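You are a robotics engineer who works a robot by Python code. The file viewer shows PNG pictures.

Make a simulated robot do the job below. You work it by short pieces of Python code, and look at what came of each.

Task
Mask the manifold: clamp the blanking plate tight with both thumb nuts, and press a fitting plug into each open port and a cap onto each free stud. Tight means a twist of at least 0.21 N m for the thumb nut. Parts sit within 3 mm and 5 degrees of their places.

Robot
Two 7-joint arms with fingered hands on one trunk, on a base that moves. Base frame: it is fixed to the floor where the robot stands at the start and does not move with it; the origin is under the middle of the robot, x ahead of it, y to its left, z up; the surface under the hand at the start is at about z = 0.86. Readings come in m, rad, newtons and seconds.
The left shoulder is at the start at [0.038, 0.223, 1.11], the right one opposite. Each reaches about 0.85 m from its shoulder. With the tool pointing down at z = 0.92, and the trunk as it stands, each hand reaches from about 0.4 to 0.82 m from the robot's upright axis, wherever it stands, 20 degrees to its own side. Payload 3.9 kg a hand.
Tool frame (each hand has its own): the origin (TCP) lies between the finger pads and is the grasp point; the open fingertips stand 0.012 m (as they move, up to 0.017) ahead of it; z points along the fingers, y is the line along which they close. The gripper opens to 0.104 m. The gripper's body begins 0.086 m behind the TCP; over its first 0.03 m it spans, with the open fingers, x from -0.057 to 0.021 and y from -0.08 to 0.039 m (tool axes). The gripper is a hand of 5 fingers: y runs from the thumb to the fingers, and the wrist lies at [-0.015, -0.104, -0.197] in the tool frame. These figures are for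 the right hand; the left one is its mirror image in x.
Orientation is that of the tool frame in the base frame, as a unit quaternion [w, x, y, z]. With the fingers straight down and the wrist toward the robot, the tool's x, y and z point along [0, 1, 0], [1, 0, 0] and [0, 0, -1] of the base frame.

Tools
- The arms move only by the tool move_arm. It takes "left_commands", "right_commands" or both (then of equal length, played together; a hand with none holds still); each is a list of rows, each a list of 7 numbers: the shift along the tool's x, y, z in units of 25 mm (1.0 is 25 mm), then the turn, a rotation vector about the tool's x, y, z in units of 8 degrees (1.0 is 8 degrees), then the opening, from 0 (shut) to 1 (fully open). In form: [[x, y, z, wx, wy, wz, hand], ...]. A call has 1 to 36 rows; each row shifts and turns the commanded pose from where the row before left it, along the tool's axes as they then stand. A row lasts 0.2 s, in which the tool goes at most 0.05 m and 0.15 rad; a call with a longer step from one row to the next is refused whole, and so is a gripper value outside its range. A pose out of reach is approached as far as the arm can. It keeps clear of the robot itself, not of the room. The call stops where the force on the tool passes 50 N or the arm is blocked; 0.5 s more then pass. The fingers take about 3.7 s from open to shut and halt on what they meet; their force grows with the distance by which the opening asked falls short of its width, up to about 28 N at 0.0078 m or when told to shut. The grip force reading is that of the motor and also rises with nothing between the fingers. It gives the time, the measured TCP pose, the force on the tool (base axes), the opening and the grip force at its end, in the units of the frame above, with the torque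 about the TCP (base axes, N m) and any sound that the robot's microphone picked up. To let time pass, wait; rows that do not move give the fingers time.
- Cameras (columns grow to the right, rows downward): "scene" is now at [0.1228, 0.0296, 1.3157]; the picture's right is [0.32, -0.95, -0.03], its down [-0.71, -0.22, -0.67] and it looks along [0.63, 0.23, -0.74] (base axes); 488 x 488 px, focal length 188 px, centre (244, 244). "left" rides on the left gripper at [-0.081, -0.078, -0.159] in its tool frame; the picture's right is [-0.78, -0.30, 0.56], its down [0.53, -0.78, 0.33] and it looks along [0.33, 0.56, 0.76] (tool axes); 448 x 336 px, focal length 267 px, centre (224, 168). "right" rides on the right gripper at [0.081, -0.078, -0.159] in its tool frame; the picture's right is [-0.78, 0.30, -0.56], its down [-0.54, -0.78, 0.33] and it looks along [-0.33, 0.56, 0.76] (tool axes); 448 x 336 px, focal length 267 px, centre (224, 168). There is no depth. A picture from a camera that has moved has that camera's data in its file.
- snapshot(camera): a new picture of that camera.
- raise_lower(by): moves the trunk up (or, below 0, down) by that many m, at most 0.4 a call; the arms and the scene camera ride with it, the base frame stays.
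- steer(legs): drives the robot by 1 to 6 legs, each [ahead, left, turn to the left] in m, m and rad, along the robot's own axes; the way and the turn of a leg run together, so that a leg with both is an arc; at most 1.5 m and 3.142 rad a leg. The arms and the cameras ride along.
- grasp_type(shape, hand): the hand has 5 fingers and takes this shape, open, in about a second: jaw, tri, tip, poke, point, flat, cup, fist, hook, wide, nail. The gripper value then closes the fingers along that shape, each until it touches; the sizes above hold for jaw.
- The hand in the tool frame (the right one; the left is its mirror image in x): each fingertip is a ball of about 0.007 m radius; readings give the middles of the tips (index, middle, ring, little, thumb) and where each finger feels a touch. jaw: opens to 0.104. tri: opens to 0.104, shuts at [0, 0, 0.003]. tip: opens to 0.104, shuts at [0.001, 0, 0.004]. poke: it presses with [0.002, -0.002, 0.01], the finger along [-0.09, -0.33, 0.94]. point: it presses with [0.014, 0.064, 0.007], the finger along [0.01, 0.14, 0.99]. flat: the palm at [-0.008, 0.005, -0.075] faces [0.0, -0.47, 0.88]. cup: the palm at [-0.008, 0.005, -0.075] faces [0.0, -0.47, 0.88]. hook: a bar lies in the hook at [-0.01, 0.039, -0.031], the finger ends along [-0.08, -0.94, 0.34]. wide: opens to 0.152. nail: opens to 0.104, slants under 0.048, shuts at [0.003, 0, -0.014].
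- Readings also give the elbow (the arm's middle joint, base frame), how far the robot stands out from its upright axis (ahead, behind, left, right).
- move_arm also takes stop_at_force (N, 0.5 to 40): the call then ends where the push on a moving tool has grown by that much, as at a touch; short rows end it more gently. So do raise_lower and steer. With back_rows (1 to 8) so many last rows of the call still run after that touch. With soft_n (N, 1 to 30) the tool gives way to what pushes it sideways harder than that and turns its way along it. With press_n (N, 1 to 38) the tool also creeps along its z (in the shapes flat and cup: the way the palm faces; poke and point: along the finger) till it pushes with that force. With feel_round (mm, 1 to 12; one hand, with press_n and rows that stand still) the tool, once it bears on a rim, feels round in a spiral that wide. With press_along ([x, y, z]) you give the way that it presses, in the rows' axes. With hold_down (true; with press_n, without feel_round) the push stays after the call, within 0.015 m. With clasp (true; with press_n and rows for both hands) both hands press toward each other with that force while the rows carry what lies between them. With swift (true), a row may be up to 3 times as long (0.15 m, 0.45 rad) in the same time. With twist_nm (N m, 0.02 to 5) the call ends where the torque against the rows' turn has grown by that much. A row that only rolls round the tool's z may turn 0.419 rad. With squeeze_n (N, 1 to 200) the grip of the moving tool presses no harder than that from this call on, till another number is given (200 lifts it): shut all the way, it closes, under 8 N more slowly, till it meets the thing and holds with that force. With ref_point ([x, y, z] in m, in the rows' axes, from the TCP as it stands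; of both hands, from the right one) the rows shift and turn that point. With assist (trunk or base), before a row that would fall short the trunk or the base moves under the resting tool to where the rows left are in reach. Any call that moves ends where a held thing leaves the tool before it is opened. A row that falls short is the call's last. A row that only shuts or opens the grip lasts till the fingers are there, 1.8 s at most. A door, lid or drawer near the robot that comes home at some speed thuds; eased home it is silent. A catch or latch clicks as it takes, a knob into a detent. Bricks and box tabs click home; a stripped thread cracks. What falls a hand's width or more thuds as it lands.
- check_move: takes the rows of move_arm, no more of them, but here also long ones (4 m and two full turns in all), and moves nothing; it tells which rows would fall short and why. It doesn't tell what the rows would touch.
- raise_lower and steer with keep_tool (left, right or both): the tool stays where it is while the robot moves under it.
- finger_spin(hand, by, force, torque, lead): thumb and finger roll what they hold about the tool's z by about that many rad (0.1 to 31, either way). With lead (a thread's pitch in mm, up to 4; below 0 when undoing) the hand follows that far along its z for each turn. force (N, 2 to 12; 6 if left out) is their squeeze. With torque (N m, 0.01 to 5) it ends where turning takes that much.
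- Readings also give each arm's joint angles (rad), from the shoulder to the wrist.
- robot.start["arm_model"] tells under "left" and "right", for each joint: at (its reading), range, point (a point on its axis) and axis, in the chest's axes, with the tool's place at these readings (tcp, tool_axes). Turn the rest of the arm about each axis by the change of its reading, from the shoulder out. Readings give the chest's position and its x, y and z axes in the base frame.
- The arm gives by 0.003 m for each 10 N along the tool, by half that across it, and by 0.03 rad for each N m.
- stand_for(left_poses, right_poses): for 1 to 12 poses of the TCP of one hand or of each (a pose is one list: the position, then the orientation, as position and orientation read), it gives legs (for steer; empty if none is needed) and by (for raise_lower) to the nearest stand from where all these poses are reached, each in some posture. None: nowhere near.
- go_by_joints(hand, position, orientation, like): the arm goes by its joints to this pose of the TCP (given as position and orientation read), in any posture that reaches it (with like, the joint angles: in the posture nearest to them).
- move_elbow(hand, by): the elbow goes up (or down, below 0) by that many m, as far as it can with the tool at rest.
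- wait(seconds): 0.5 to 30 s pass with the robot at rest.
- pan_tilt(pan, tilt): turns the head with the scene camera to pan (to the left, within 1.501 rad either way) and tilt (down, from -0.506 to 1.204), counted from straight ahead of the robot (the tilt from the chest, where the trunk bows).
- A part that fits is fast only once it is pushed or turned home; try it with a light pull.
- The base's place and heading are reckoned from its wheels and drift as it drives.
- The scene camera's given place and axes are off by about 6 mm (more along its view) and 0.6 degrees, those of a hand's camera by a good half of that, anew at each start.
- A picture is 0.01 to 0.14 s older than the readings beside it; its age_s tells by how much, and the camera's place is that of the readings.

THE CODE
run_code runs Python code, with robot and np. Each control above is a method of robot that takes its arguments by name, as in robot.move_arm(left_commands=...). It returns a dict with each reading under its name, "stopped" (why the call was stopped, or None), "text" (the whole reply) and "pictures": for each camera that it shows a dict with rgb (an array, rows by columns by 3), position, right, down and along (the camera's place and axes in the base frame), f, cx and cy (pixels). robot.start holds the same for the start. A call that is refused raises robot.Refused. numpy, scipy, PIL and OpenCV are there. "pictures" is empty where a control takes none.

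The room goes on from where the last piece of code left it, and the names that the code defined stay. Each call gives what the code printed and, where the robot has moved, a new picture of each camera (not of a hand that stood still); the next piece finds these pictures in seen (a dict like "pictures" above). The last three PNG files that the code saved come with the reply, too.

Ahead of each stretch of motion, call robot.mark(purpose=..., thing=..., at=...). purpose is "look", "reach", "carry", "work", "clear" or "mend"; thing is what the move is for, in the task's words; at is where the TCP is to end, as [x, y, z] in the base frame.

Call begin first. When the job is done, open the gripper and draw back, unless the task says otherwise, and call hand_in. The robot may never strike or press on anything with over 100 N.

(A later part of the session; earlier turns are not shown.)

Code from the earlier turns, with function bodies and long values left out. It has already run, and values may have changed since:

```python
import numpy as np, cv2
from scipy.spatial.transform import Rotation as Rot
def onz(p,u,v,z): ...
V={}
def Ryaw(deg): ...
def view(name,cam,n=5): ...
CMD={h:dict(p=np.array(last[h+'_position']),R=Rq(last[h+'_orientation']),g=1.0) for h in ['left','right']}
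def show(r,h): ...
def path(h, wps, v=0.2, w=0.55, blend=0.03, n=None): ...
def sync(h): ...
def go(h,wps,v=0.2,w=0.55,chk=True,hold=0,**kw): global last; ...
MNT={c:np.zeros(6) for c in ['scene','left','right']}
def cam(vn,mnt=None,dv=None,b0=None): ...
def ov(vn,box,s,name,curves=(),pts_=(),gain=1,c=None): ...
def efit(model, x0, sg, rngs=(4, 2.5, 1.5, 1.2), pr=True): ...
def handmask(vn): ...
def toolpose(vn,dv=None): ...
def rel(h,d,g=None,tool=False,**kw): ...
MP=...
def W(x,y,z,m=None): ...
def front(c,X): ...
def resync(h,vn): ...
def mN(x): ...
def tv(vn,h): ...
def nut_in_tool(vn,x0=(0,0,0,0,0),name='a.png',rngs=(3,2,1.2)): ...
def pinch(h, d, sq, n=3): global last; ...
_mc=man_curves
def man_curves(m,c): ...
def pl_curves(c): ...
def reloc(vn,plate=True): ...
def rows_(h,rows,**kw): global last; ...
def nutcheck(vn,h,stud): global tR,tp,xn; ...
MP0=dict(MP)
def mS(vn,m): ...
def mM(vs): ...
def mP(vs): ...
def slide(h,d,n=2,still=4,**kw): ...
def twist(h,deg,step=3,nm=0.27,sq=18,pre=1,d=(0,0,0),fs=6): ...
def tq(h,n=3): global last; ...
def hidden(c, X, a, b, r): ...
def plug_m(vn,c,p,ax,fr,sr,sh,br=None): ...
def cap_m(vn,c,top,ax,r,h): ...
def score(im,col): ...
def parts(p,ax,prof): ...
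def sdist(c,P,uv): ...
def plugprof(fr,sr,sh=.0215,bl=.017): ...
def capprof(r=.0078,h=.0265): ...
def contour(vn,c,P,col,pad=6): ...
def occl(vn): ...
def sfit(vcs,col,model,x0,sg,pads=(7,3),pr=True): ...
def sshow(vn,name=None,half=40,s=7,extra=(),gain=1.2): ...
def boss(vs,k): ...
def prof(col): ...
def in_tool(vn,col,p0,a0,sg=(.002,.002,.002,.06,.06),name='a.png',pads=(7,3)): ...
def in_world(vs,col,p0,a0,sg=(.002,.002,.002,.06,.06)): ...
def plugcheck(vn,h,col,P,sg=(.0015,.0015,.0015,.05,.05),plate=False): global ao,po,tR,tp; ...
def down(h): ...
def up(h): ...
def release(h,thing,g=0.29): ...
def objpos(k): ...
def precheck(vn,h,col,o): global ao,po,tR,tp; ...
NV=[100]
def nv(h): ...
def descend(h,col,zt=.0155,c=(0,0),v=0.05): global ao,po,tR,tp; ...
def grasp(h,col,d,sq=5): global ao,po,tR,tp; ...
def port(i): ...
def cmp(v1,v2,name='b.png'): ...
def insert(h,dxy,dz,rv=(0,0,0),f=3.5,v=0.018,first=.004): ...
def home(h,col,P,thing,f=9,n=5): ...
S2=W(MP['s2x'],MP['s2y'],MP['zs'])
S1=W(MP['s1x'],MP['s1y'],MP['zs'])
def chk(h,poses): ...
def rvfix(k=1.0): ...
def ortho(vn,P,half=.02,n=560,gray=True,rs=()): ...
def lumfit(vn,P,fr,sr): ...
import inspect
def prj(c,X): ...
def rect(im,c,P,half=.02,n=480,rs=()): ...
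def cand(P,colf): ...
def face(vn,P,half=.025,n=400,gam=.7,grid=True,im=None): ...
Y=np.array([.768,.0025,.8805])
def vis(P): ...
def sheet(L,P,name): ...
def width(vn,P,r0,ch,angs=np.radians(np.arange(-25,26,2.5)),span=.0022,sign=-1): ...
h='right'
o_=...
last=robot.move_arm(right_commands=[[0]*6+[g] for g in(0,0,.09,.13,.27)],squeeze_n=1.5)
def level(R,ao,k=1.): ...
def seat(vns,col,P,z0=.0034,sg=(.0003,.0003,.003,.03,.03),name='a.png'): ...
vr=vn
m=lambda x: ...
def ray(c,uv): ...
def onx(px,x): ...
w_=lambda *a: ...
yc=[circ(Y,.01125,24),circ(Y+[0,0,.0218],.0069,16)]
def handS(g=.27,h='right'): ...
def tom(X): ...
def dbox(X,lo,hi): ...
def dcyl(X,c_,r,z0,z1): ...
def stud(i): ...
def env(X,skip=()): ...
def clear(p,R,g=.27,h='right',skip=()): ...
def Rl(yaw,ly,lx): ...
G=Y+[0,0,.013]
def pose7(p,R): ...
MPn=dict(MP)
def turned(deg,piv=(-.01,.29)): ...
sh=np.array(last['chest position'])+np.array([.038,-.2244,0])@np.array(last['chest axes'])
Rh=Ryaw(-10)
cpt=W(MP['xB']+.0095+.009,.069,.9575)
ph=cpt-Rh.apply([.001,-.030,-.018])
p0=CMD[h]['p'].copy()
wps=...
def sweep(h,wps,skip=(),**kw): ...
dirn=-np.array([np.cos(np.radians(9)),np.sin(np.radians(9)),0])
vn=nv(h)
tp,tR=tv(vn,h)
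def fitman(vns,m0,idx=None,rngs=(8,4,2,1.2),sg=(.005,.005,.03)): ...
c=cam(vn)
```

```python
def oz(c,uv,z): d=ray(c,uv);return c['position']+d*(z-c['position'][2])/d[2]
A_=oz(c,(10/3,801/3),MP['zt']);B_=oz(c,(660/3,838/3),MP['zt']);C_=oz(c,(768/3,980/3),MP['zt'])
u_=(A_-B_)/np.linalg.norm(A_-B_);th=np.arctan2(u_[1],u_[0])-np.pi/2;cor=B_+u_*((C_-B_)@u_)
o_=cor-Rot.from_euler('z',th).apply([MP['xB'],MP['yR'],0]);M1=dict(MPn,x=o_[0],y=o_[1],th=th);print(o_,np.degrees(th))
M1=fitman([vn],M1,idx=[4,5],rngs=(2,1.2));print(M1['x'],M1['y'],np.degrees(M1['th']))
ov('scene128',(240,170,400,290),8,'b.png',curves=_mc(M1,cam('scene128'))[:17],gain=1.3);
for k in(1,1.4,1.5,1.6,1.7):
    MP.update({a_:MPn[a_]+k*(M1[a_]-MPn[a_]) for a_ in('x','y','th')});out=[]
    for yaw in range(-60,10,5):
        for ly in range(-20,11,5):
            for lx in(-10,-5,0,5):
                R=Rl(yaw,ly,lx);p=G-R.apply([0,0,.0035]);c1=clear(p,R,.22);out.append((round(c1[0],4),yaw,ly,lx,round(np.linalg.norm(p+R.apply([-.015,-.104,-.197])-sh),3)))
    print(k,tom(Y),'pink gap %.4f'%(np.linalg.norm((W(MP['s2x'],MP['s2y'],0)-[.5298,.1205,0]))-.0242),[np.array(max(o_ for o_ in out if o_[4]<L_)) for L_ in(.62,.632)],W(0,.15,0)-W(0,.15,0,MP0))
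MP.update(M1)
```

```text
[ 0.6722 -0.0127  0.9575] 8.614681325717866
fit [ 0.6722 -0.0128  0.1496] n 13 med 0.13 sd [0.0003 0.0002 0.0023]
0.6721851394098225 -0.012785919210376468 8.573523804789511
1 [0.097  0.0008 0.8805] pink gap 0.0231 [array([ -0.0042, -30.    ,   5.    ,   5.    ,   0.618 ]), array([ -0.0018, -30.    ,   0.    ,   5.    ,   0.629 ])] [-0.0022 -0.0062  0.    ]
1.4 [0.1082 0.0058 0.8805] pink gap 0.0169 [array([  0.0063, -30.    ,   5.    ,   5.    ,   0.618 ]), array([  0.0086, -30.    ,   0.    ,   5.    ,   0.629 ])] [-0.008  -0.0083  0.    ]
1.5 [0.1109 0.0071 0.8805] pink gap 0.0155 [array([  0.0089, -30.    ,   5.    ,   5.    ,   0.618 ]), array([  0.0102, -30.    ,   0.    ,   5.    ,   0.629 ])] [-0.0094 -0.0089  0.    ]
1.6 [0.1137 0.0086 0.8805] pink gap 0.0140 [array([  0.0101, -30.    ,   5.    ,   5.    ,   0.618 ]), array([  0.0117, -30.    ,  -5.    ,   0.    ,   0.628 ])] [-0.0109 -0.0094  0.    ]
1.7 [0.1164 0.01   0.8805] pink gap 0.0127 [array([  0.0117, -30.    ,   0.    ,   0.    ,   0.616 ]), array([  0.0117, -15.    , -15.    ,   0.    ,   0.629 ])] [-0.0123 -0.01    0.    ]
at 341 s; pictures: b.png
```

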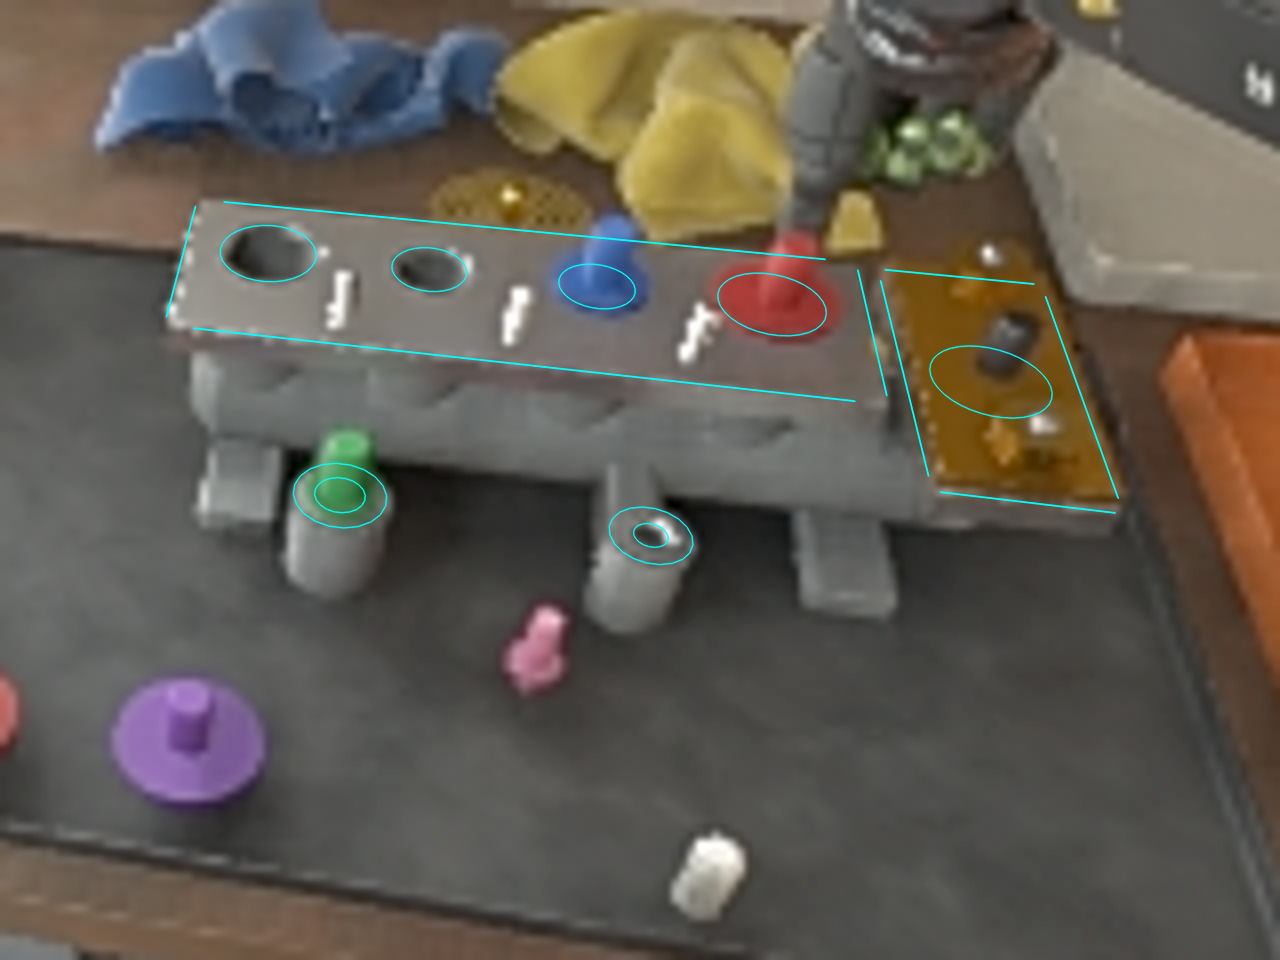

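```python
dirn=-np.array([np.cos(np.radians(6)),np.sin(np.radians(6)),0])
rel(h,.013*dirn,v=.022,stop_at_force=15)
assert not last['stopped']
MP.update({a_:MPn[a_]+1.6*(M1[a_]-MPn[a_]) for a_ in('x','y','th')})
vn=nv(h);tv(vn,h);M2=fitman([vn],dict(MP),idx=[4,5],rngs=(6,3,1.2));print(MP['x'],MP['y'],np.degrees(MP['th']),'->',M2['x'],M2['y'],np.degrees(M2['th']))
assert abs(M2['x']-MP['x'])<.004
MP.update(M2);vm=vn
Rg=Ryaw(-28);pg=Y+[0,0,.0155+.028];print(clear(pg-[0,0,.028],Rg,.26))
wps=[(np.array([.756,.047,.935]),Ryaw(-20),None),(pg,Rg,None)];sweep(h,wps,v=.1)
robot.mark(purpose="reach",thing="yellow plug",at=list(Y+[0,0,.0155]))
go(h,wps,v=.1,hold=1,squeeze_n=5)
o=precheck(nv(h),h,'yel',Y)
```

```text
right t 341.9 stop None p [0.7202, 0.0576, 0.9418] cmd [0.7167 0.0606 0.9395] yaw -10.6 z [-0.004  0.002 -1.   ] 
  F [15.5, -2.3, 1.7] T [0.03, 0.27, 0.0] w 0.0263 ff 0.1 q [1.794, 0.258, -1.689, 1.051, -1.997, 1.232, -2.023] el [0.3933, -0.1522, 1.1441] 
  tips [[-0.0008, 0.0215, 0.0037], [-0.0086, -0.0041, -0.0476], [-0.0257, -0.0075, -0.0549], [-0.0361, -0.0084, -0.0629], [0.0004, -0.0212, 0.0033]]
  * right_touch [None, None, None, None, [-0.0018, -0.0391, -0.0175]]
  * right joints allow a turn about the tool's z of [0.873, -0.698]
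fit [ 0.6595 -0.0168  0.1098] n 10 med 0.06 sd [0.0003 0.0001 0.0024]
0.6556780169675858 -0.01701352809252412 5.552611110522545 -> 0.6594707737013564 -0.016780894083068446 6.291695865352771
(np.float64(0.004235540056944556), 'flange', 4)
6 ['-3 body', '-0 body', '8 body', '16 body', '24 body', '25 flange', '19 flange', '14 flange', '10 flange', '10 flange', '10 flange', '11 flange']
right t 343.7 stop None p [0.7689, 0.0027, 0.923] cmd [0.768  0.0025 0.924 ] yaw -27.7 z [ 0.  0. -1.] 
  F [0.1, 0.5, 0.0] T [0.0, 0.02, 0.0] w 0.0284 ff 0.1 q [1.74, 0.126, -1.712, 0.635, -2.0, 1.237, -2.0] el [0.3973, -0.1092, 1.1266] 
  tips [[-0.0008, 0.0215, 0.0037], [-0.0086, -0.0041, -0.0476], [-0.0257, -0.0075, -0.0549], [-0.0361, -0.0084, -0.0629], [0.0001, -0.0224, 0.0023]]
  * right joints allow a turn about the tool's z of [0.175, -0.698]
sfit [0.7684 0.0026 0.8804] n 86 med 0.45 sd [0.0001 0.0003 0.0005]
  obj [0.7684 0.0026 0.8804] tcp [0.7687 0.0035 0.9236] in tool [-0.001   0.0003  0.0432]
at 344 s; pictures: scene, right, a.png
```

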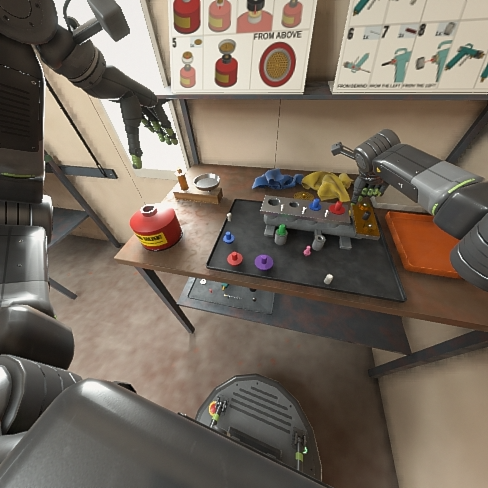

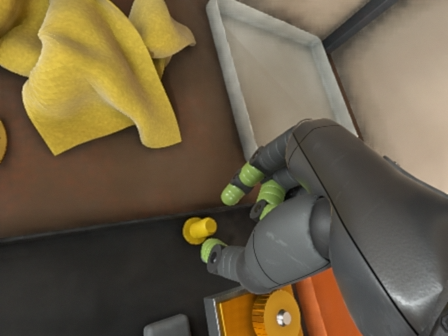

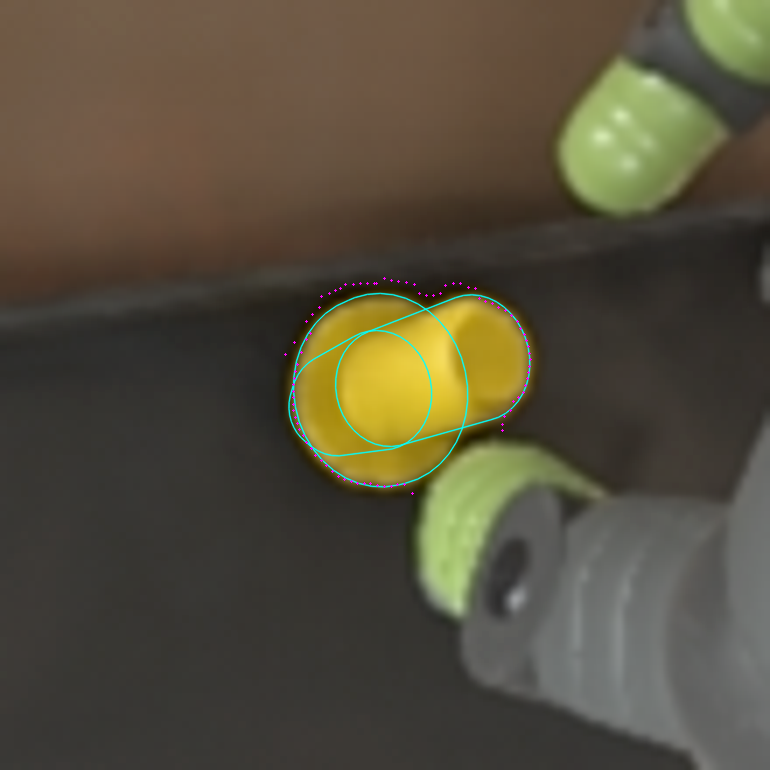

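```python
_score=score
def score(im,col):
    if col=='yel': return (np.minimum(im[...,0],im[...,1])-.7*im[...,2])/255.
    return _score(im,col)
vn=h+str(NV[0]);c=cam(vn)
print(tom(oz(c,(205.3,297.5),MP['zf'])),tom(oz(c,(243,286),MP['zf'])))
o=precheck(vn,h,'yel',Y)
R2=CMD[h]['R']*Rot.from_rotvec([np.radians(2.5),0,0]);tR2=tR*Rot.from_rotvec([np.radians(2.5),0,0])
tg=o-tR2.apply([.0003,0,.0155]);print(tg,clear(tg,tR2,.28));assert clear(tg,tR2,.28)[0]>.004
p=CMD[h]['p']+tg-tp
go(h,[(p+[0,0,.014],R2,None),(p,None,None)],v=.05,hold=1)
vn=nv(h);tp,tR=tv(vn,h);po,ao=in_tool(vn,'yel',[0,0,.0155],tR.inv().apply([0,0,1]),sg=(.002,.002,.0008,.005,.005))
d=po+.012*ao-[.0003,0,.0035];print(d)
```

```text
[0.0678 0.0378 0.9333] [0.0675 0.0101 0.9333]
sfit [0.7682 0.0024 0.8802] n 85 med 0.13 sd [0.0001 0.0003 0.0004]
  obj [0.7682 0.0024 0.8802] tcp [0.7687 0.0035 0.9236] in tool [-0.0013  0.0002  0.0435]
[0.7687 0.0018 0.8956] (np.float64(0.006340389341695677), 'flange', 4)
right t 345.0 stop None p [0.7684, 0.0013, 0.8958] cmd [0.768  0.0007 0.896 ] yaw -27.9 z [-0.032  0.018 -0.999] 
  F [-1.5, -0.1, 0.8] T [-0.02, 0.01, -0.04] w 0.0284 ff 0.0 q [1.695, 0.101, -1.705, 0.562, -1.981, 1.208, -2.035] el [0.3984, -0.0952, 1.1128] 
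  tips [[-0.0008, 0.0215, 0.0037], [-0.0086, -0.0041, -0.0476], [-0.0257, -0.0075, -0.0549], [-0.0361, -0.0084, -0.0629], [0.0001, -0.0224, 0.0023]]
  * right joints allow a turn about the tool's z of [0.175, -0.698]
sfit [-0.0007  0.0003  0.016   0.0033 -0.0391] n 93 med 0.16 sd [0.0003 0.0003 0.0005 0.0042 0.0041]
  at the tips [-0.0007 -0.0002  0.0035] h 0.0125 axis [ 0.0033 -0.0391 -0.9992]
[-0.001  -0.0002  0.0005]
at 345 s; pictures: scene, right, a.png
```

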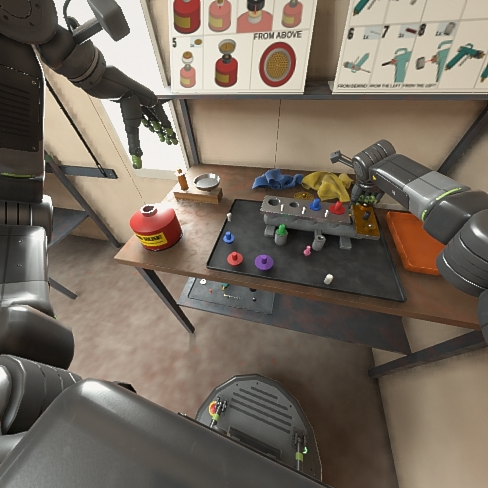

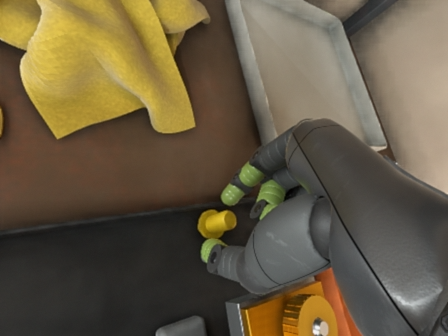

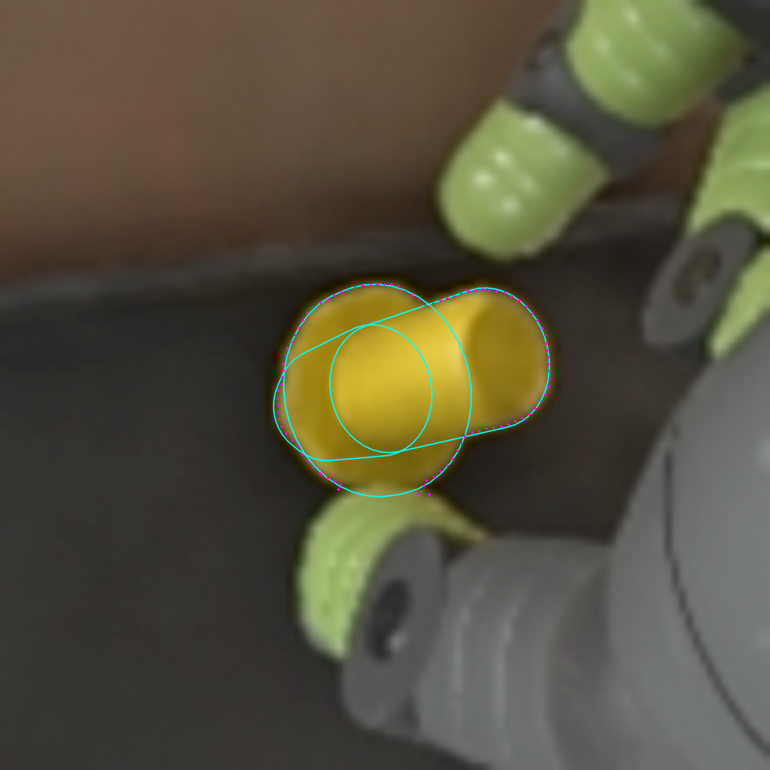

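```python
grasp(h,'yel',[-.0014,0,0],sq=5)
```

```text
right t 346.9 stop None p [0.7665, -0.0004, 0.8965] cmd [ 0.7674 -0.0005  0.896 ] yaw -27.9 z [-0.032  0.018 -0.999] 
  F [0.2, 0.6, 0.7] T [-0.01, 0.03, 0.0] w 0.005 ff 2.7 q [1.696, 0.11, -1.707, 0.579, -1.983, 1.21, -2.028] el [0.3978, -0.0989, 1.1136] 
  tips [[0.0017, 0.009, 0.0051], [-0.0085, -0.0026, -0.0537], [-0.0252, -0.006, -0.061], [-0.0375, -0.0072, -0.0665], [0.0001, -0.0141, 0.0026]]
  * left_mean force [-0.29, -0.21, -0.11]
  * right_mean force [0.09, -0.4, 0.04]
  * right_touch [[0.0016, 0.0056, 0.0041], None, None, None, [0.0009, -0.0082, 0.0027]]
  * right joints allow a turn about the tool's z of [0.175, -0.698]
sfit [ 0.0008 -0.0015  0.0157  0.0224 -0.0272] n 61 med 0.17 sd [0.0003 0.0003 0.0007 0.0093 0.0134]
  at the tips [ 0.0011 -0.0018  0.0035] h 0.0122 axis [ 0.0224 -0.0271 -0.9994]
at 347 s; pictures: scene, right, a.png
```

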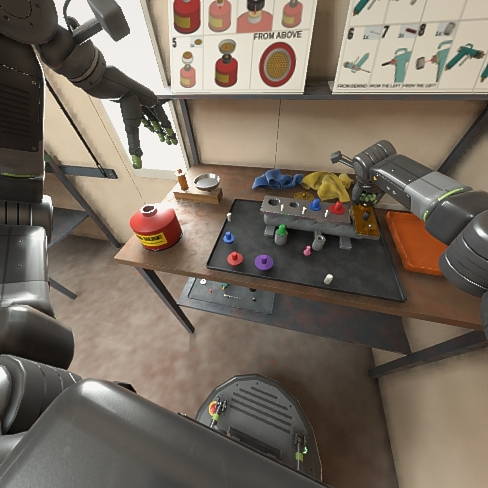

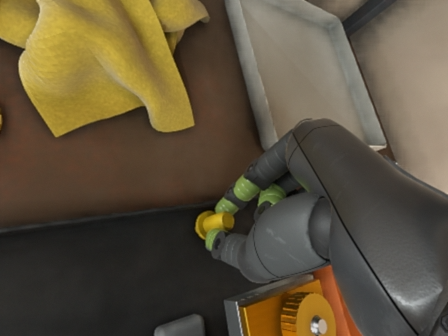

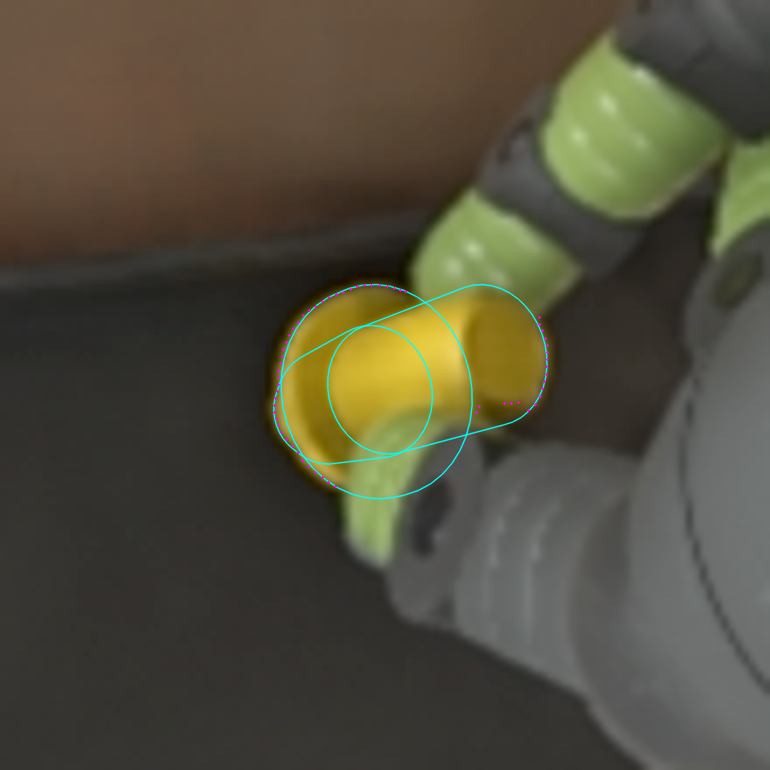

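```python
def setS():
    global S1,S2
    S1=W(MP['s1x'],MP['s1y'],MP['zs']);S2=W(MP['s2x'],MP['s2y'],MP['zs'])
setS();P=S2;Rp=Ryaw(-46);tg=P+[0,0,.012]-Rp.apply(po-.0166*ao);print(tg)
p0=CMD[h]['p'].copy()
wps=[(p0+[0,0,.01],None,0),(np.r_[p0[:2],.975],Ryaw(-28),0),(np.array([.745,.004,1.02]),None,0),(np.array([.60,.035,1.02]),Ryaw(-42),0),(tg+[0,-.005,.035],Rp,0),(tg,None,0)]
sweep(h,wps,v=.15)
robot.mark(purpose="carry",thing="yellow plug",at=list(tg-[0,0,.025]))
go(h,wps,v=.15,hold=1)
vn=nv(h);tp,tR=tv(vn,h)
M3=fitman([vn],dict(MP),idx=[4,5,7,10,14,16],rngs=(6,3,1.5,1.2));print(MP['x'],MP['y'],np.degrees(MP['th']),'->',M3['x'],M3['y'],np.degrees(M3['th']))
ov(vn,(0,0,448,336),3,'b.png',curves=[X for X in _mc(M3,cam(vn)) if front(cam(vn),X).all()],gain=1.2)
po,ao=in_tool(vn,'yel',po,ao)
```

```text
[0.5606 0.0924 0.9598]
15 ['10 flange', '11 flange', '14 flange', '17 flange', '23 flange', '26 nut', '28 nut', '33 nut', '38 nut', '47 nut', '49 nut', '53 nut', '52 nut', '52 nut', '45 plug4', '39 plug4', '36 plug4', '37 plug4', '41 plug4', '47 plug4', '47 plug4', '46 body', '42 body', '38 body', '34 stud3', '32 stud3', '25 body', '20 body', '18 body', '17 body']
right t 350.7 stop None p [0.5612, 0.0935, 0.9587] cmd [0.5606 0.0924 0.9598] yaw -46.1 z [-0.004  0.    -1.   ] 
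  F [-0.8, 0.8, -0.1] T [-0.01, 0.0, 0.0] w 0.0026 ff 3.4 q [2.007, 0.188, -1.85, 1.532, -1.773, 1.724, -1.014] el [0.3804, -0.1269, 1.208] 
  tips [[0.0012, 0.0102, 0.0047], [-0.0085, -0.0026, -0.0537], [-0.0249, -0.0064, -0.0623], [-0.036, -0.0063, -0.0673], [-0.0001, -0.0142, 0.0037]]
  * right_touch [[0.0003, 0.0052, 0.0047], None, None, None, [0.0007, -0.0075, 0.003]]
  * right joints allow a turn about the tool's z of [1.396, -1.745]
fit [ 0.6604 -0.0139  0.1078] n 90 med 0.41 sd [0.0001 0.0001 0.0007]
0.6594707737013564 -0.016780894083068446 6.291695865352771 -> 0.6604159455349534 -0.013876810558421274 6.177650493239724
sfit [ 0.0012 -0.0017  0.0152  0.0382 -0.0173] n 61 med 0.21 sd [0.0005 0.0005 0.0011 0.0129 0.0131]
  at the tips [ 0.0016 -0.0019  0.0035] h 0.0117 axis [ 0.0382 -0.0173 -0.9991]
at 351 s; pictures: scene, right, b.png, a.png
```

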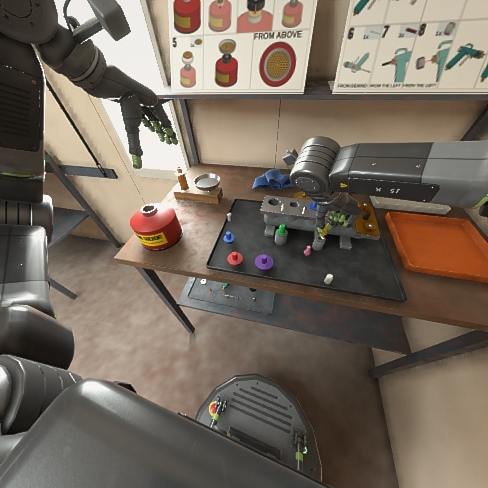

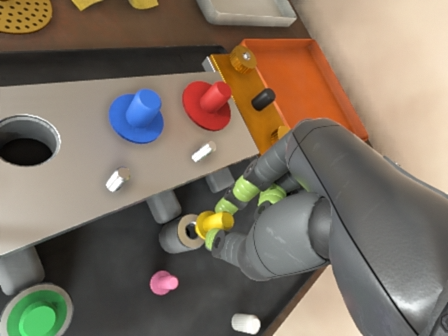

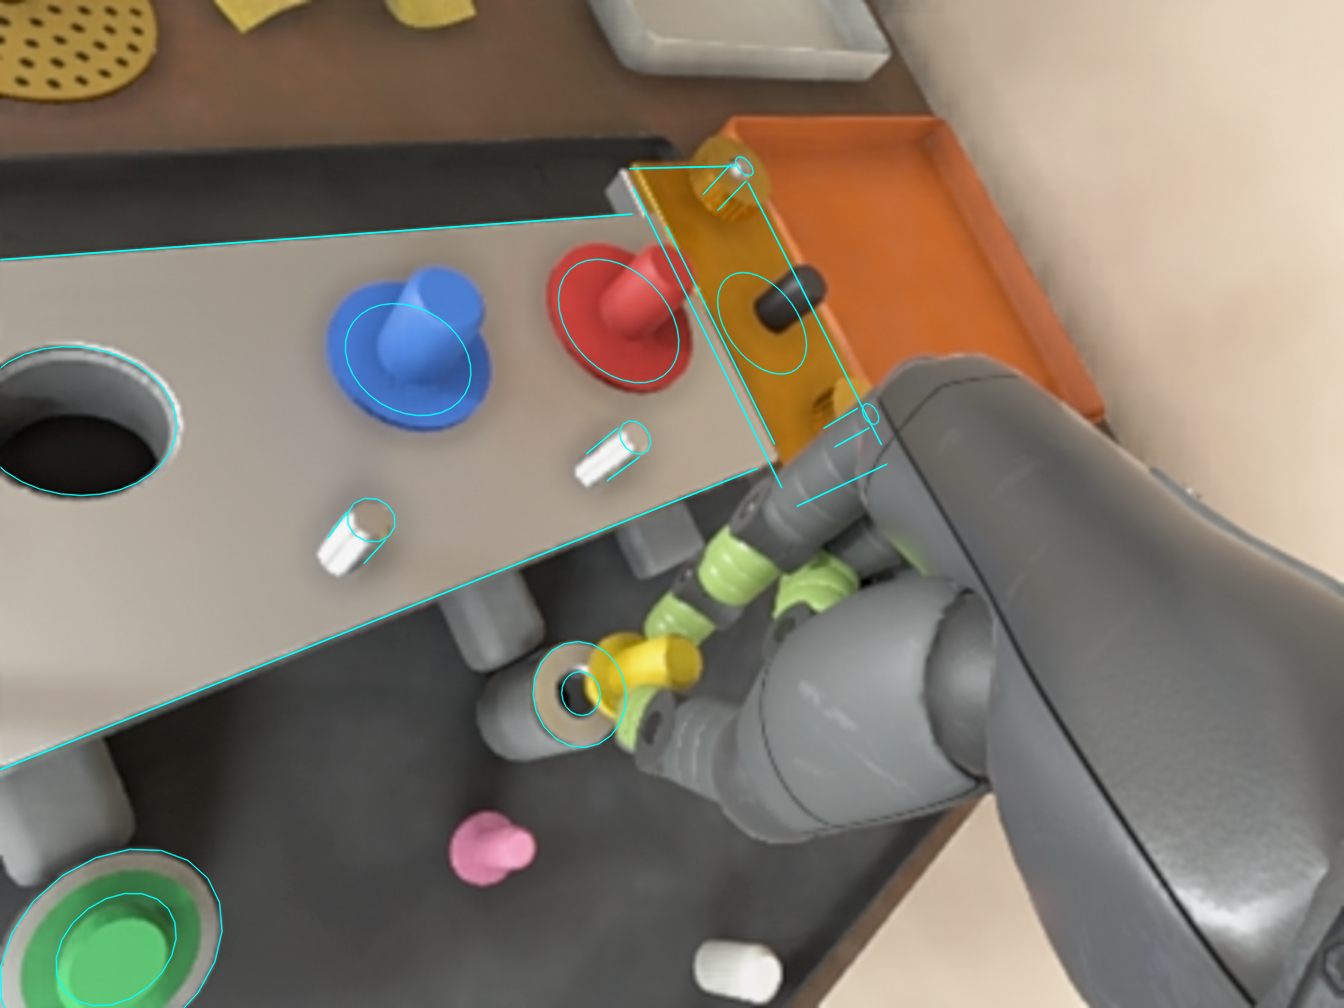

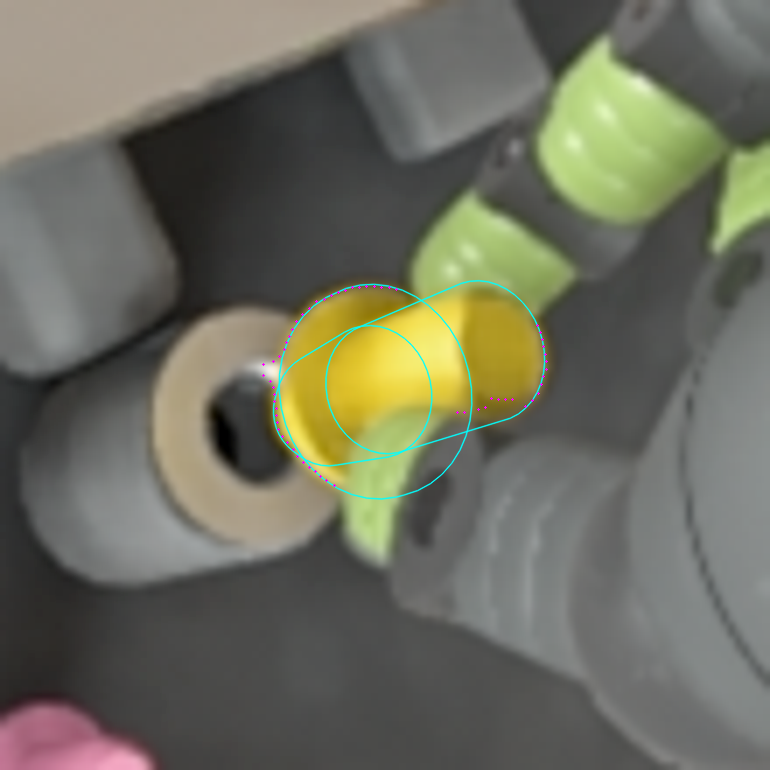

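```python
MP.update(M3);setS();P=S2
reloc(vn,False);tp,tR=toolpose(vn)
e=tp+tR.apply(po-.012*ao)-P;print(e,tR.apply(ao));assert np.linalg.norm(e[:2])<.005
robot.mark(purpose="work",thing="yellow plug",at=list(CMD[h]['p']-[0,0,.025]))
insert(h,(-e[0],-e[1]),e[2]+.0086+.004,rv=rvfix(.7),f=3.5,first=.006)
vn=nv(h);view(vn,h);reloc(vn,False);tp,tR=toolpose(vn);print(tp);seat([vn],'yel',S2)
```

```text
fit [ 0.0005 -0.0003  0.0004 -0.0005  0.001   0.0022] n 132 med 0.35 sd [0.0002 0.0002 0.0001 0.0007 0.0008 0.0007]
[-0.0001 -0.0008  0.0163] [0.016  0.0368 0.9992]
right t 353.2 stop stopped in row 10 (right hand): the force on the tool changed by as much as was asked; the commanded pose now lies on the row's line, as far along as the tool got p [0.5602, 0.0939, 0.9353] cmd [0.5603 0.0925 0.9307] yaw -46.0 z [ 0.008  0.023 -1.   ] 
  F [0.5, 0.9, 0.9] T [0.0, -0.03, 0.01] w 0.0035 ff 3.0 q [1.97, 0.204, -1.869, 1.569, -1.812, 1.684, -0.963] el [0.3863, -0.1328, 1.1953] 
  tips [[0.0013, 0.0086, 0.0055], [-0.0085, -0.0026, -0.0537], [-0.0249, -0.0064, -0.0623], [-0.036, -0.0063, -0.0673], [0.0009, -0.014, 0.0048]]
  * right_touch [[0.0022, 0.0039, 0.0041], None, None, None, [0.0015, -0.0087, 0.0033]]
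  * right joints allow a turn about the tool's z of [1.745, -1.745]
  * heard snap
  * stopped in row 10 (right hand) the force on the tool changed by as much as was asked; the commanded pose now lies on the row's line, as far along as the tool got
fit [-0.0005 -0.0001  0.001  -0.     -0.0004  0.0008] n 103 med 0.32 sd [0.0002 0.0002 0.0001 0.0007 0.0008 0.0007]
[0.5612 0.0935 0.9348]
sfit [ 0.     -0.0001  0.0035  0.0465  0.0085] n 56 med 0.22 sd [0.0001 0.0003 0.0006 0.0189 0.0171]
at 353 s; pictures: scene, right, a.png
```

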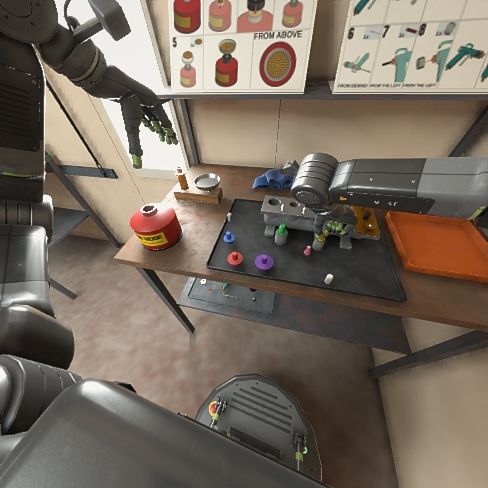

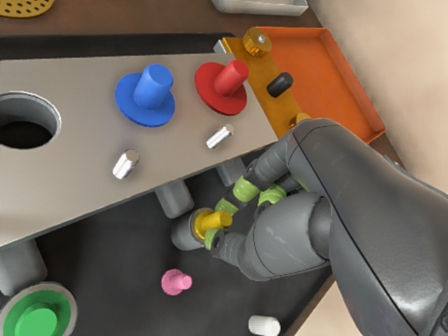

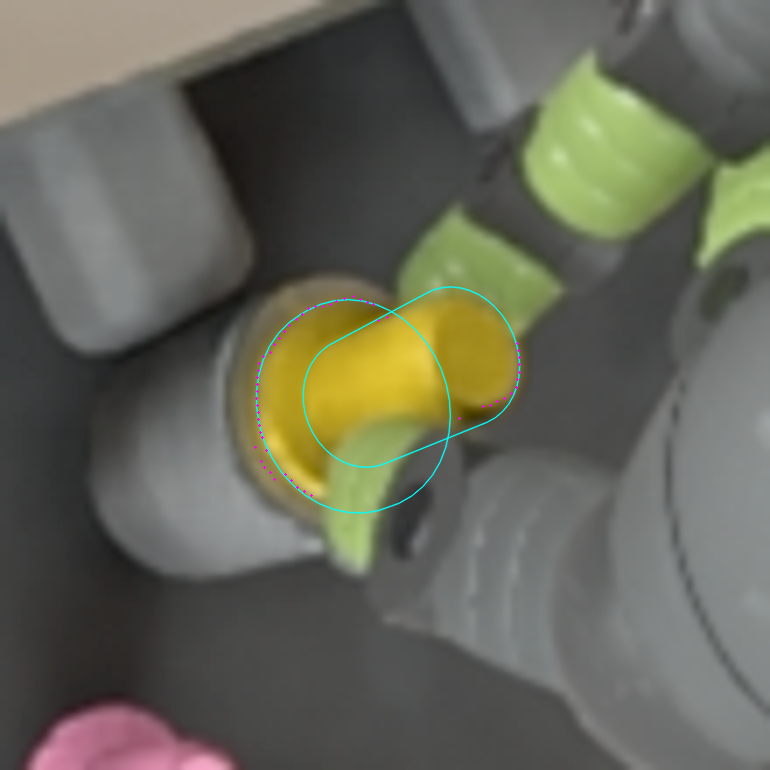

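```python
def home(h,col,P,thing,f=7,n=4,z0=.0034):
    global tp,tR
    robot.mark(purpose="work",thing=thing,at=list(CMD[h]['p']))
    rows_(h,[[0]*7]*n,press_n=f,press_along=down(h),squeeze_n=6.5)
    vn=nv(h);view(vn,h);reloc(vn,False);print(toolpose(vn)[0]);seat([vn],col,P,z0)
    rows_(h,[[0]*7]*6,press_n=1.5,press_along=up(h))
    vn=nv(h);view(vn,h);reloc(vn,False);tp,tR=toolpose(vn);print(tp);seat([vn],col,P,z0);return vn
vn=home(h,'yel',S2,"yellow plug")
```

```text
right t 354.5 stop None p [0.5596, 0.0928, 0.933] cmd [0.5602 0.0939 0.9353] yaw -46.0 z [ 0.015  0.028 -1.   ] 
  F [0.7, -0.2, 5.0] T [0.01, -0.04, 0.01] w 0.0058 ff 6.7 q [1.965, 0.204, -1.873, 1.569, -1.819, 1.681, -0.958] el [0.3845, -0.1308, 1.1962] 
  tips [[0.0012, 0.0095, 0.0037], [-0.0079, -0.0019, -0.0577], [-0.0244, -0.0045, -0.0651], [-0.0364, -0.0052, -0.0706], [0.0016, -0.0136, 0.0029]]
  * left_mean force [0.27, 0.07, -0.09]
  * right_mean force [0.91, 0.48, 4.24]
  * right_touch [[0.0026, 0.0043, 0.0041], None, None, None, [0.0019, -0.0082, 0.0031]]
  * right joints allow a turn about the tool's z of [1.92, -1.745]
fit [-0.     -0.0002  0.0001  0.0002 -0.0001  0.001 ] n 95 med 0.26 sd [0.0001 0.0001 0.0001 0.0007 0.0007 0.0007]
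[0.5605 0.0941 0.9331]
sfit [-0.0003 -0.      0.0027  0.0405 -0.0098] n 54 med 0.25 sd [0.0001 0.0003 0.0006 0.0164 0.0206]
right t 356.3 stop None p [0.5594, 0.0936, 0.9354] cmd [0.5596 0.0928 0.933 ] yaw -46.0 z [ 0.009  0.025 -1.   ] 
  F [-0.3, -0.7, -1.3] T [-0.04, -0.02, 0.02] w 0.0031 ff 5.6 q [1.97, 0.204, -1.868, 1.569, -1.812, 1.686, -0.962] el [0.3814, -0.131, 1.1971] 
  tips [[0.0011, 0.0091, 0.0046], [-0.0079, -0.0019, -0.0577], [-0.025, -0.0043, -0.0653], [-0.0364, -0.0052, -0.0706], [0.0009, -0.0127, 0.0033]]
  * left_mean force [0.02, 0.16, 0.18]
  * right_mean force [-0.07, -0.31, -0.99]
  * right_touch [[0.0024, 0.0047, 0.0047], None, None, None, [0.0018, -0.0086, 0.0028]]
  * right joints allow a turn about the tool's z of [1.745, -1.745]
fit [-0.0005  0.0002  0.0007  0.0002 -0.0011  0.0008] n 96 med 0.27 sd [0.0002 0.0001 0.0001 0.0007 0.0008 0.0007]
[0.5606 0.0935 0.9351]
sfit [-0.0002 -0.0001  0.003   0.033   0.0088] n 57 med 0.63 sd [0.0001 0.0003 0.0006 0.0152 0.0209]
at 356 s; pictures: scene, a.png
```

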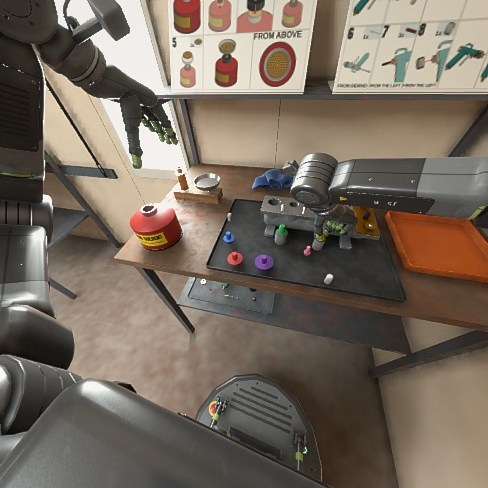

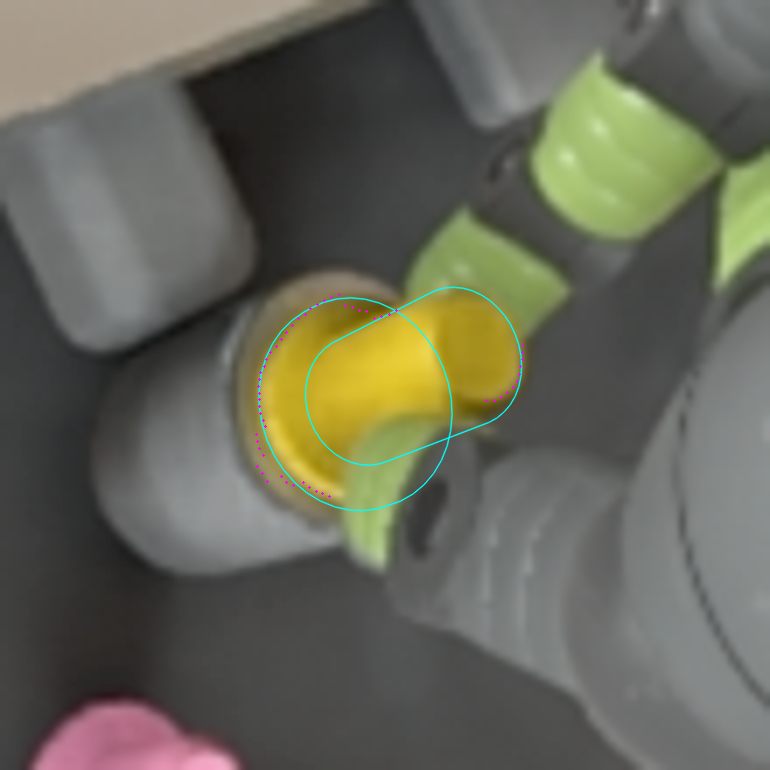

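```python
print(MNT,CMD['left'])
c3=objpos('cap3')
for yaw in(-10,-5,0,5,12):
    for ly in(10,15,20):
        R=Rl(yaw,ly,0);p=c3-[0,0,.009]-R.apply([0,0,.0035]);print(yaw,ly,clear(p,R,.27,skip=('cap3',)),tom(p+.3*R.apply([.081,-.078,-.159])),chk('right',[(np.array([.6,0,1.02]),-30),(p+[0,0,.09],R),(p,R)])[:90])
for k,Pp in(('blue1',port(2)),('red1',port(1)),('cap1',stud(1))):
    for y1,y2 in((20,10),(10,0),(0,-10),(25,25)):
        o=objpos(k)+[0,0,.015];print(k,y1,y2,chk('left',[(o+[0,0,.03],y1),(o,y1),(np.r_[o[:2],1.02],y1),(Pp+[0,0,.06],y2),(Pp+[0,0,.0],y2)]))
```

```text
{'scene': array([ 0.0029,  0.0067, -0.0042,  0.006 , -0.0011,  0.0026]), 'left': array([ 0.0015, -0.0003,  0.0012,  0.0024,  0.0017, -0.0005]), 'right': array([-0.0019, -0.0004,  0.0022,  0.0051, -0.0049,  0.0019])} {'p': array([0.4501, 0.4689, 1.1606]), 'R': Rotation.from_matrix(array([[-0.0495,  0.9988, -0.0028],
                            [ 0.9988,  0.0495, -0.0029],
                            [-0.0028, -0.0029, -1.    ]])), 'g': 1.0}
-10 10 (np.float64(0.0003969615506023219), 'tray', 3) [ 0.0547 -0.0307  0.9368] every row is in reach
-10 15 (np.float64(0.00037740531219094403), 'tray', 0) [ 0.0534 -0.0353  0.9379] every row is in reach
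-10 20 (np.float64(0.00034105140418001084), 'tray', 0) [ 0.052  -0.04    0.9386] every row is in reach
-5 10 (np.float64(0.0003969615506023219), 'tray', 3) [ 0.053  -0.0323  0.9368] every row is in reach
-5 15 (np.float64(0.00037740531219094403), 'tray', 0) [ 0.052  -0.0371  0.9379] every row is in reach
-5 20 (np.float64(0.00034105140418001084), 'tray', 0) [ 0.0511 -0.0419  0.9386] every row is in reach
0 10 (np.float64(0.0003969615506023219), 'tray', 3) [ 0.0514 -0.0342  0.9368] every row is in reach
0 15 (np.float64(0.00037740531219094403), 'tray', 0) [ 0.0509 -0.039   0.9379] every row is in reach
0 20 (np.float64(0.00034105140418001084), 'tray', 0) [ 0.0503 -0.0438  0.9386] every row is in reach
5 10 (np.float64(0.0003969615506023219), 'tray', 3) [ 0.0499 -0.0361  0.9368] every row is in reach
5 15 (np.float64(0.00037740531219094403), 'tray', 0) [ 0.0498 -0.0409  0.9379] every row is in reach
5 20 (np.float64(0.00034105140418001084), 'tray', 0) [ 0.0497 -0.0458  0.9386] every row is in reach
12 10 (np.float64(0.0003969615506023219), 'tray', 3) [ 0.0482 -0.039   0.9368] every row is in reach
12 15 (np.float64(0.00037740531219094403), 'tray', 0) [ 0.0487 -0.0438  0.9379] every row is in reach
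12 20 (np.float64(0.00034105140418001084), 'tray', 0) [ 0.0492 -0.0487  0.9386] every row is in reach
blue1 20 10 left hand would fall short: row 5 (row 5: the arm would meet the other arm; short by 0.01 m and 0.0 rad; the last pose is in reach with the trunk moved by -0.05 m; with assist the robot looks for a pl
blue1 10 0 every row is in reach
blue1 0 -10 every row is in reach
blue1 25 25 left hand would fall short: row 5 (row 5: the arm would meet the other arm; short by 0.029 m and 0.0 rad; the last pose is in reach with the trunk moved by -0.05 m; with assist the robot looks for a p
red1 20 10 every row is in reach
red1 10 0 every row is in reach
red1 0 -10 every row is in reach
red1 25 25 every row is in reach
cap1 20 10 every row is in reach
cap1 10 0 every row is in reach
cap1 0 -10 every row is in reach
cap1 25 25 left hand would fall short: row 5 (row 5: the arm would meet the other arm; short by 0.027 m and 0.0 rad; the last pose is in reach with the trunk moved by -0.05 m; with assist the robot looks for a p
at 356 s; pictures: scene
```

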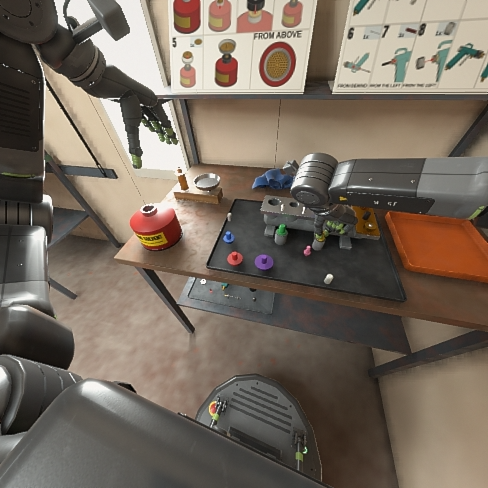

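```python
def go2(wl,wr,vl=.2,vr=.2,hold=1,dl=0,dr=0,**kw):
    global last
    a,ea=path('left',wl,vl);b,eb=path('right',wr,vr)
    a=[[0]*6+[CMD['left']['g']]]*dl+a;b=[[0]*6+[CMD['right']['g']]]*dr+b;n=max(len(a),len(b))+hold
    a+=[[0]*6+[ea['g']]]*(n-len(a));b+=[[0]*6+[eb['g']]]*(n-len(b))
    c=robot.check_move(left_commands=a,right_commands=b)
    if 'every row is in reach' not in c: print('NOT RUN',c['text'][:400]);raise RuntimeError('reach')
    last=robot.move_arm(left_commands=a,right_commands=b,**kw);CMD['left']=ea;CMD['right']=eb;show(last,'left');show(last,'right')
    if last['stopped']: sync('left');sync('right')
h='right';resync(h,vn);release(h,"yellow plug",.28)
vn=nv(h);view(vn,h);reloc(vn,False);seat([vn],'yel',S2,name='c.png');vrel=vn;resync(h,vn)
Rc=Rl(5,15,0);pc=c3-[0,0,.009]-Rc.apply([0,0,.0035]);print(clear(pc,Rc,.28,skip=('cap3','tray')))
pre=pc-Rc.apply([0,0,.03]);p0=CMD[h]['p'].copy()
wr=[(p0+[0,0,.035],None,None),(np.array([.585,.03,1.0]),Ryaw(-32),None),(np.array([.69,-.065,1.0]),Rl(-3,12,0),None),(pc-Rc.apply([0,0,.08]),Rc,None),(pre,None,None)]
sweep(h,wr,v=.16)
last=robot.grasp_type(shape='tip',hand='left');sync('left');CMD['left']['g']=1.0
o=objpos('blue1');wl=[(o+[0,0,.075],Ryaw(12),.36),(o+[0,0,.0155+.03],None,.29)]
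robot.mark(purpose="reach",thing="second blue plug (left hand); cap (right hand)",at=list(o+[0,0,.0155]))
go2(wl,wr,vl=.13,vr=.16,hold=2)
vc3=nv('right');tv(vc3,'right')
h='left';o=precheck(nv(h),h,'blue',o)
```

```text
right t 358.0 stop None p [0.559, 0.0933, 0.9359] cmd [0.56   0.0935 0.9353] yaw -45.9 z [ 0.012  0.024 -1.   ] 
  F [-0.3, 0.9, 0.1] T [0.01, 0.03, 0.03] w 0.0264 ff 0.0 q [1.97, 0.206, -1.868, 1.573, -1.812, 1.686, -0.962] el [0.3866, -0.1329, 1.1949] 
  tips [[0.0, 0.0218, 0.0036], [-0.0088, -0.0042, -0.048], [-0.0248, -0.0059, -0.0564], [-0.0366, -0.0089, -0.0626], [-0.0001, -0.0224, 0.0033]]
  * left_mean force [-0.22, 0.14, -0.08]
  * right_mean force [-0.01, -0.29, -0.66]
  * right joints allow a turn about the tool's z of [1.745, -1.745]
fit [-0.0005  0.0001  0.0007 -0.0002 -0.0009  0.0009] n 105 med 0.28 sd [0.0002 0.0001 0.0001 0.0007 0.0008 0.0007]
sfit [ 0.0003 -0.0003  0.003   0.0098 -0.0055] n 98 med 0.33 sd [0.0001 0.0003 0.0005 0.0075 0.0141]
(np.float64(0.012181250655033187), 'bins', 12)
14 ['8 body', '9 body', '12 body', '16 body', '16 body', '19 body', '22 body', '27 body', '32 body', '33 nut', '33 nut', '26 knob', '24 knob', '24 knob', '27 knob', '30 knob', '31 knob', '36 knob', '39 knob', '46 knob', '41 flange', '39 flange', '33 flange', '30 flange', '26 flange', '23 flange', '21 cap3', '17 cap3']
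left t 363.6 stop None p [0.505, 0.362, 0.9261] cmd [0.5055 0.3644 0.926 ] yaw 11.9 z [ 0.004 -0.001 -1.   ] 
  F [-0.2, 0.8, -0.1] T [-0.01, -0.02, -0.02] w 0.0294 ff 0.0 q [1.307, 0.909, -1.065, 2.107, 0.864, -1.637, 1.171] el [0.2395, 0.6036, 1.0398] 
  tips [[-0.0013, 0.0226, 0.0042], [0.0094, -0.0039, -0.0476], [0.0248, -0.007, -0.0547], [0.0362, -0.0084, -0.0616], [-0.0003, -0.0233, 0.003]]
  * left_mean force [-0.36, 0.04, 0.07]
  * right_mean force [0.0, -0.12, -0.32]
  * left joints allow a turn about the tool's z of [3.84, -1.92]
  * right joints allow a turn about the tool's z of [1.222, -0.175]
right t 363.6 stop None p [0.739, -0.0666, 0.9137] cmd [ 0.7393 -0.066   0.9146] yaw 5.1 z [-0.024  0.259 -0.966] 
  F [-0.2, -0.1, 0.8] T [-0.01, -0.02, -0.01] w 0.0262 ff 0.0 q [1.698, 0.611, -1.644, 1.023, -1.55, 0.843, -2.672] el [0.3605, -0.2587, 1.1132] 
  tips [[0.0, 0.0218, 0.0036], [-0.0087, -0.0035, -0.0464], [-0.0251, -0.0071, -0.0557], [-0.0365, -0.0088, -0.0623], [-0.0001, -0.0224, 0.0033]]
  * left_mean force [-0.36, 0.04, 0.07]
  * right_mean force [0.0, -0.12, -0.32]
  * left joints allow a turn about the tool's z of [3.84, -1.92]
  * right joints allow a turn about the tool's z of [1.222, -0.175]
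sfit [0.5065 0.3611 0.8805] n 108 med 0.27 sd [0.0002 0.0002 0.0004]
  obj [0.5065 0.3611 0.8805] tcp [0.5029 0.3634 0.9263] in tool [-0.0029  0.003   0.0458]
at 364 s; pictures: scene, right, left, c.png, a.png
```

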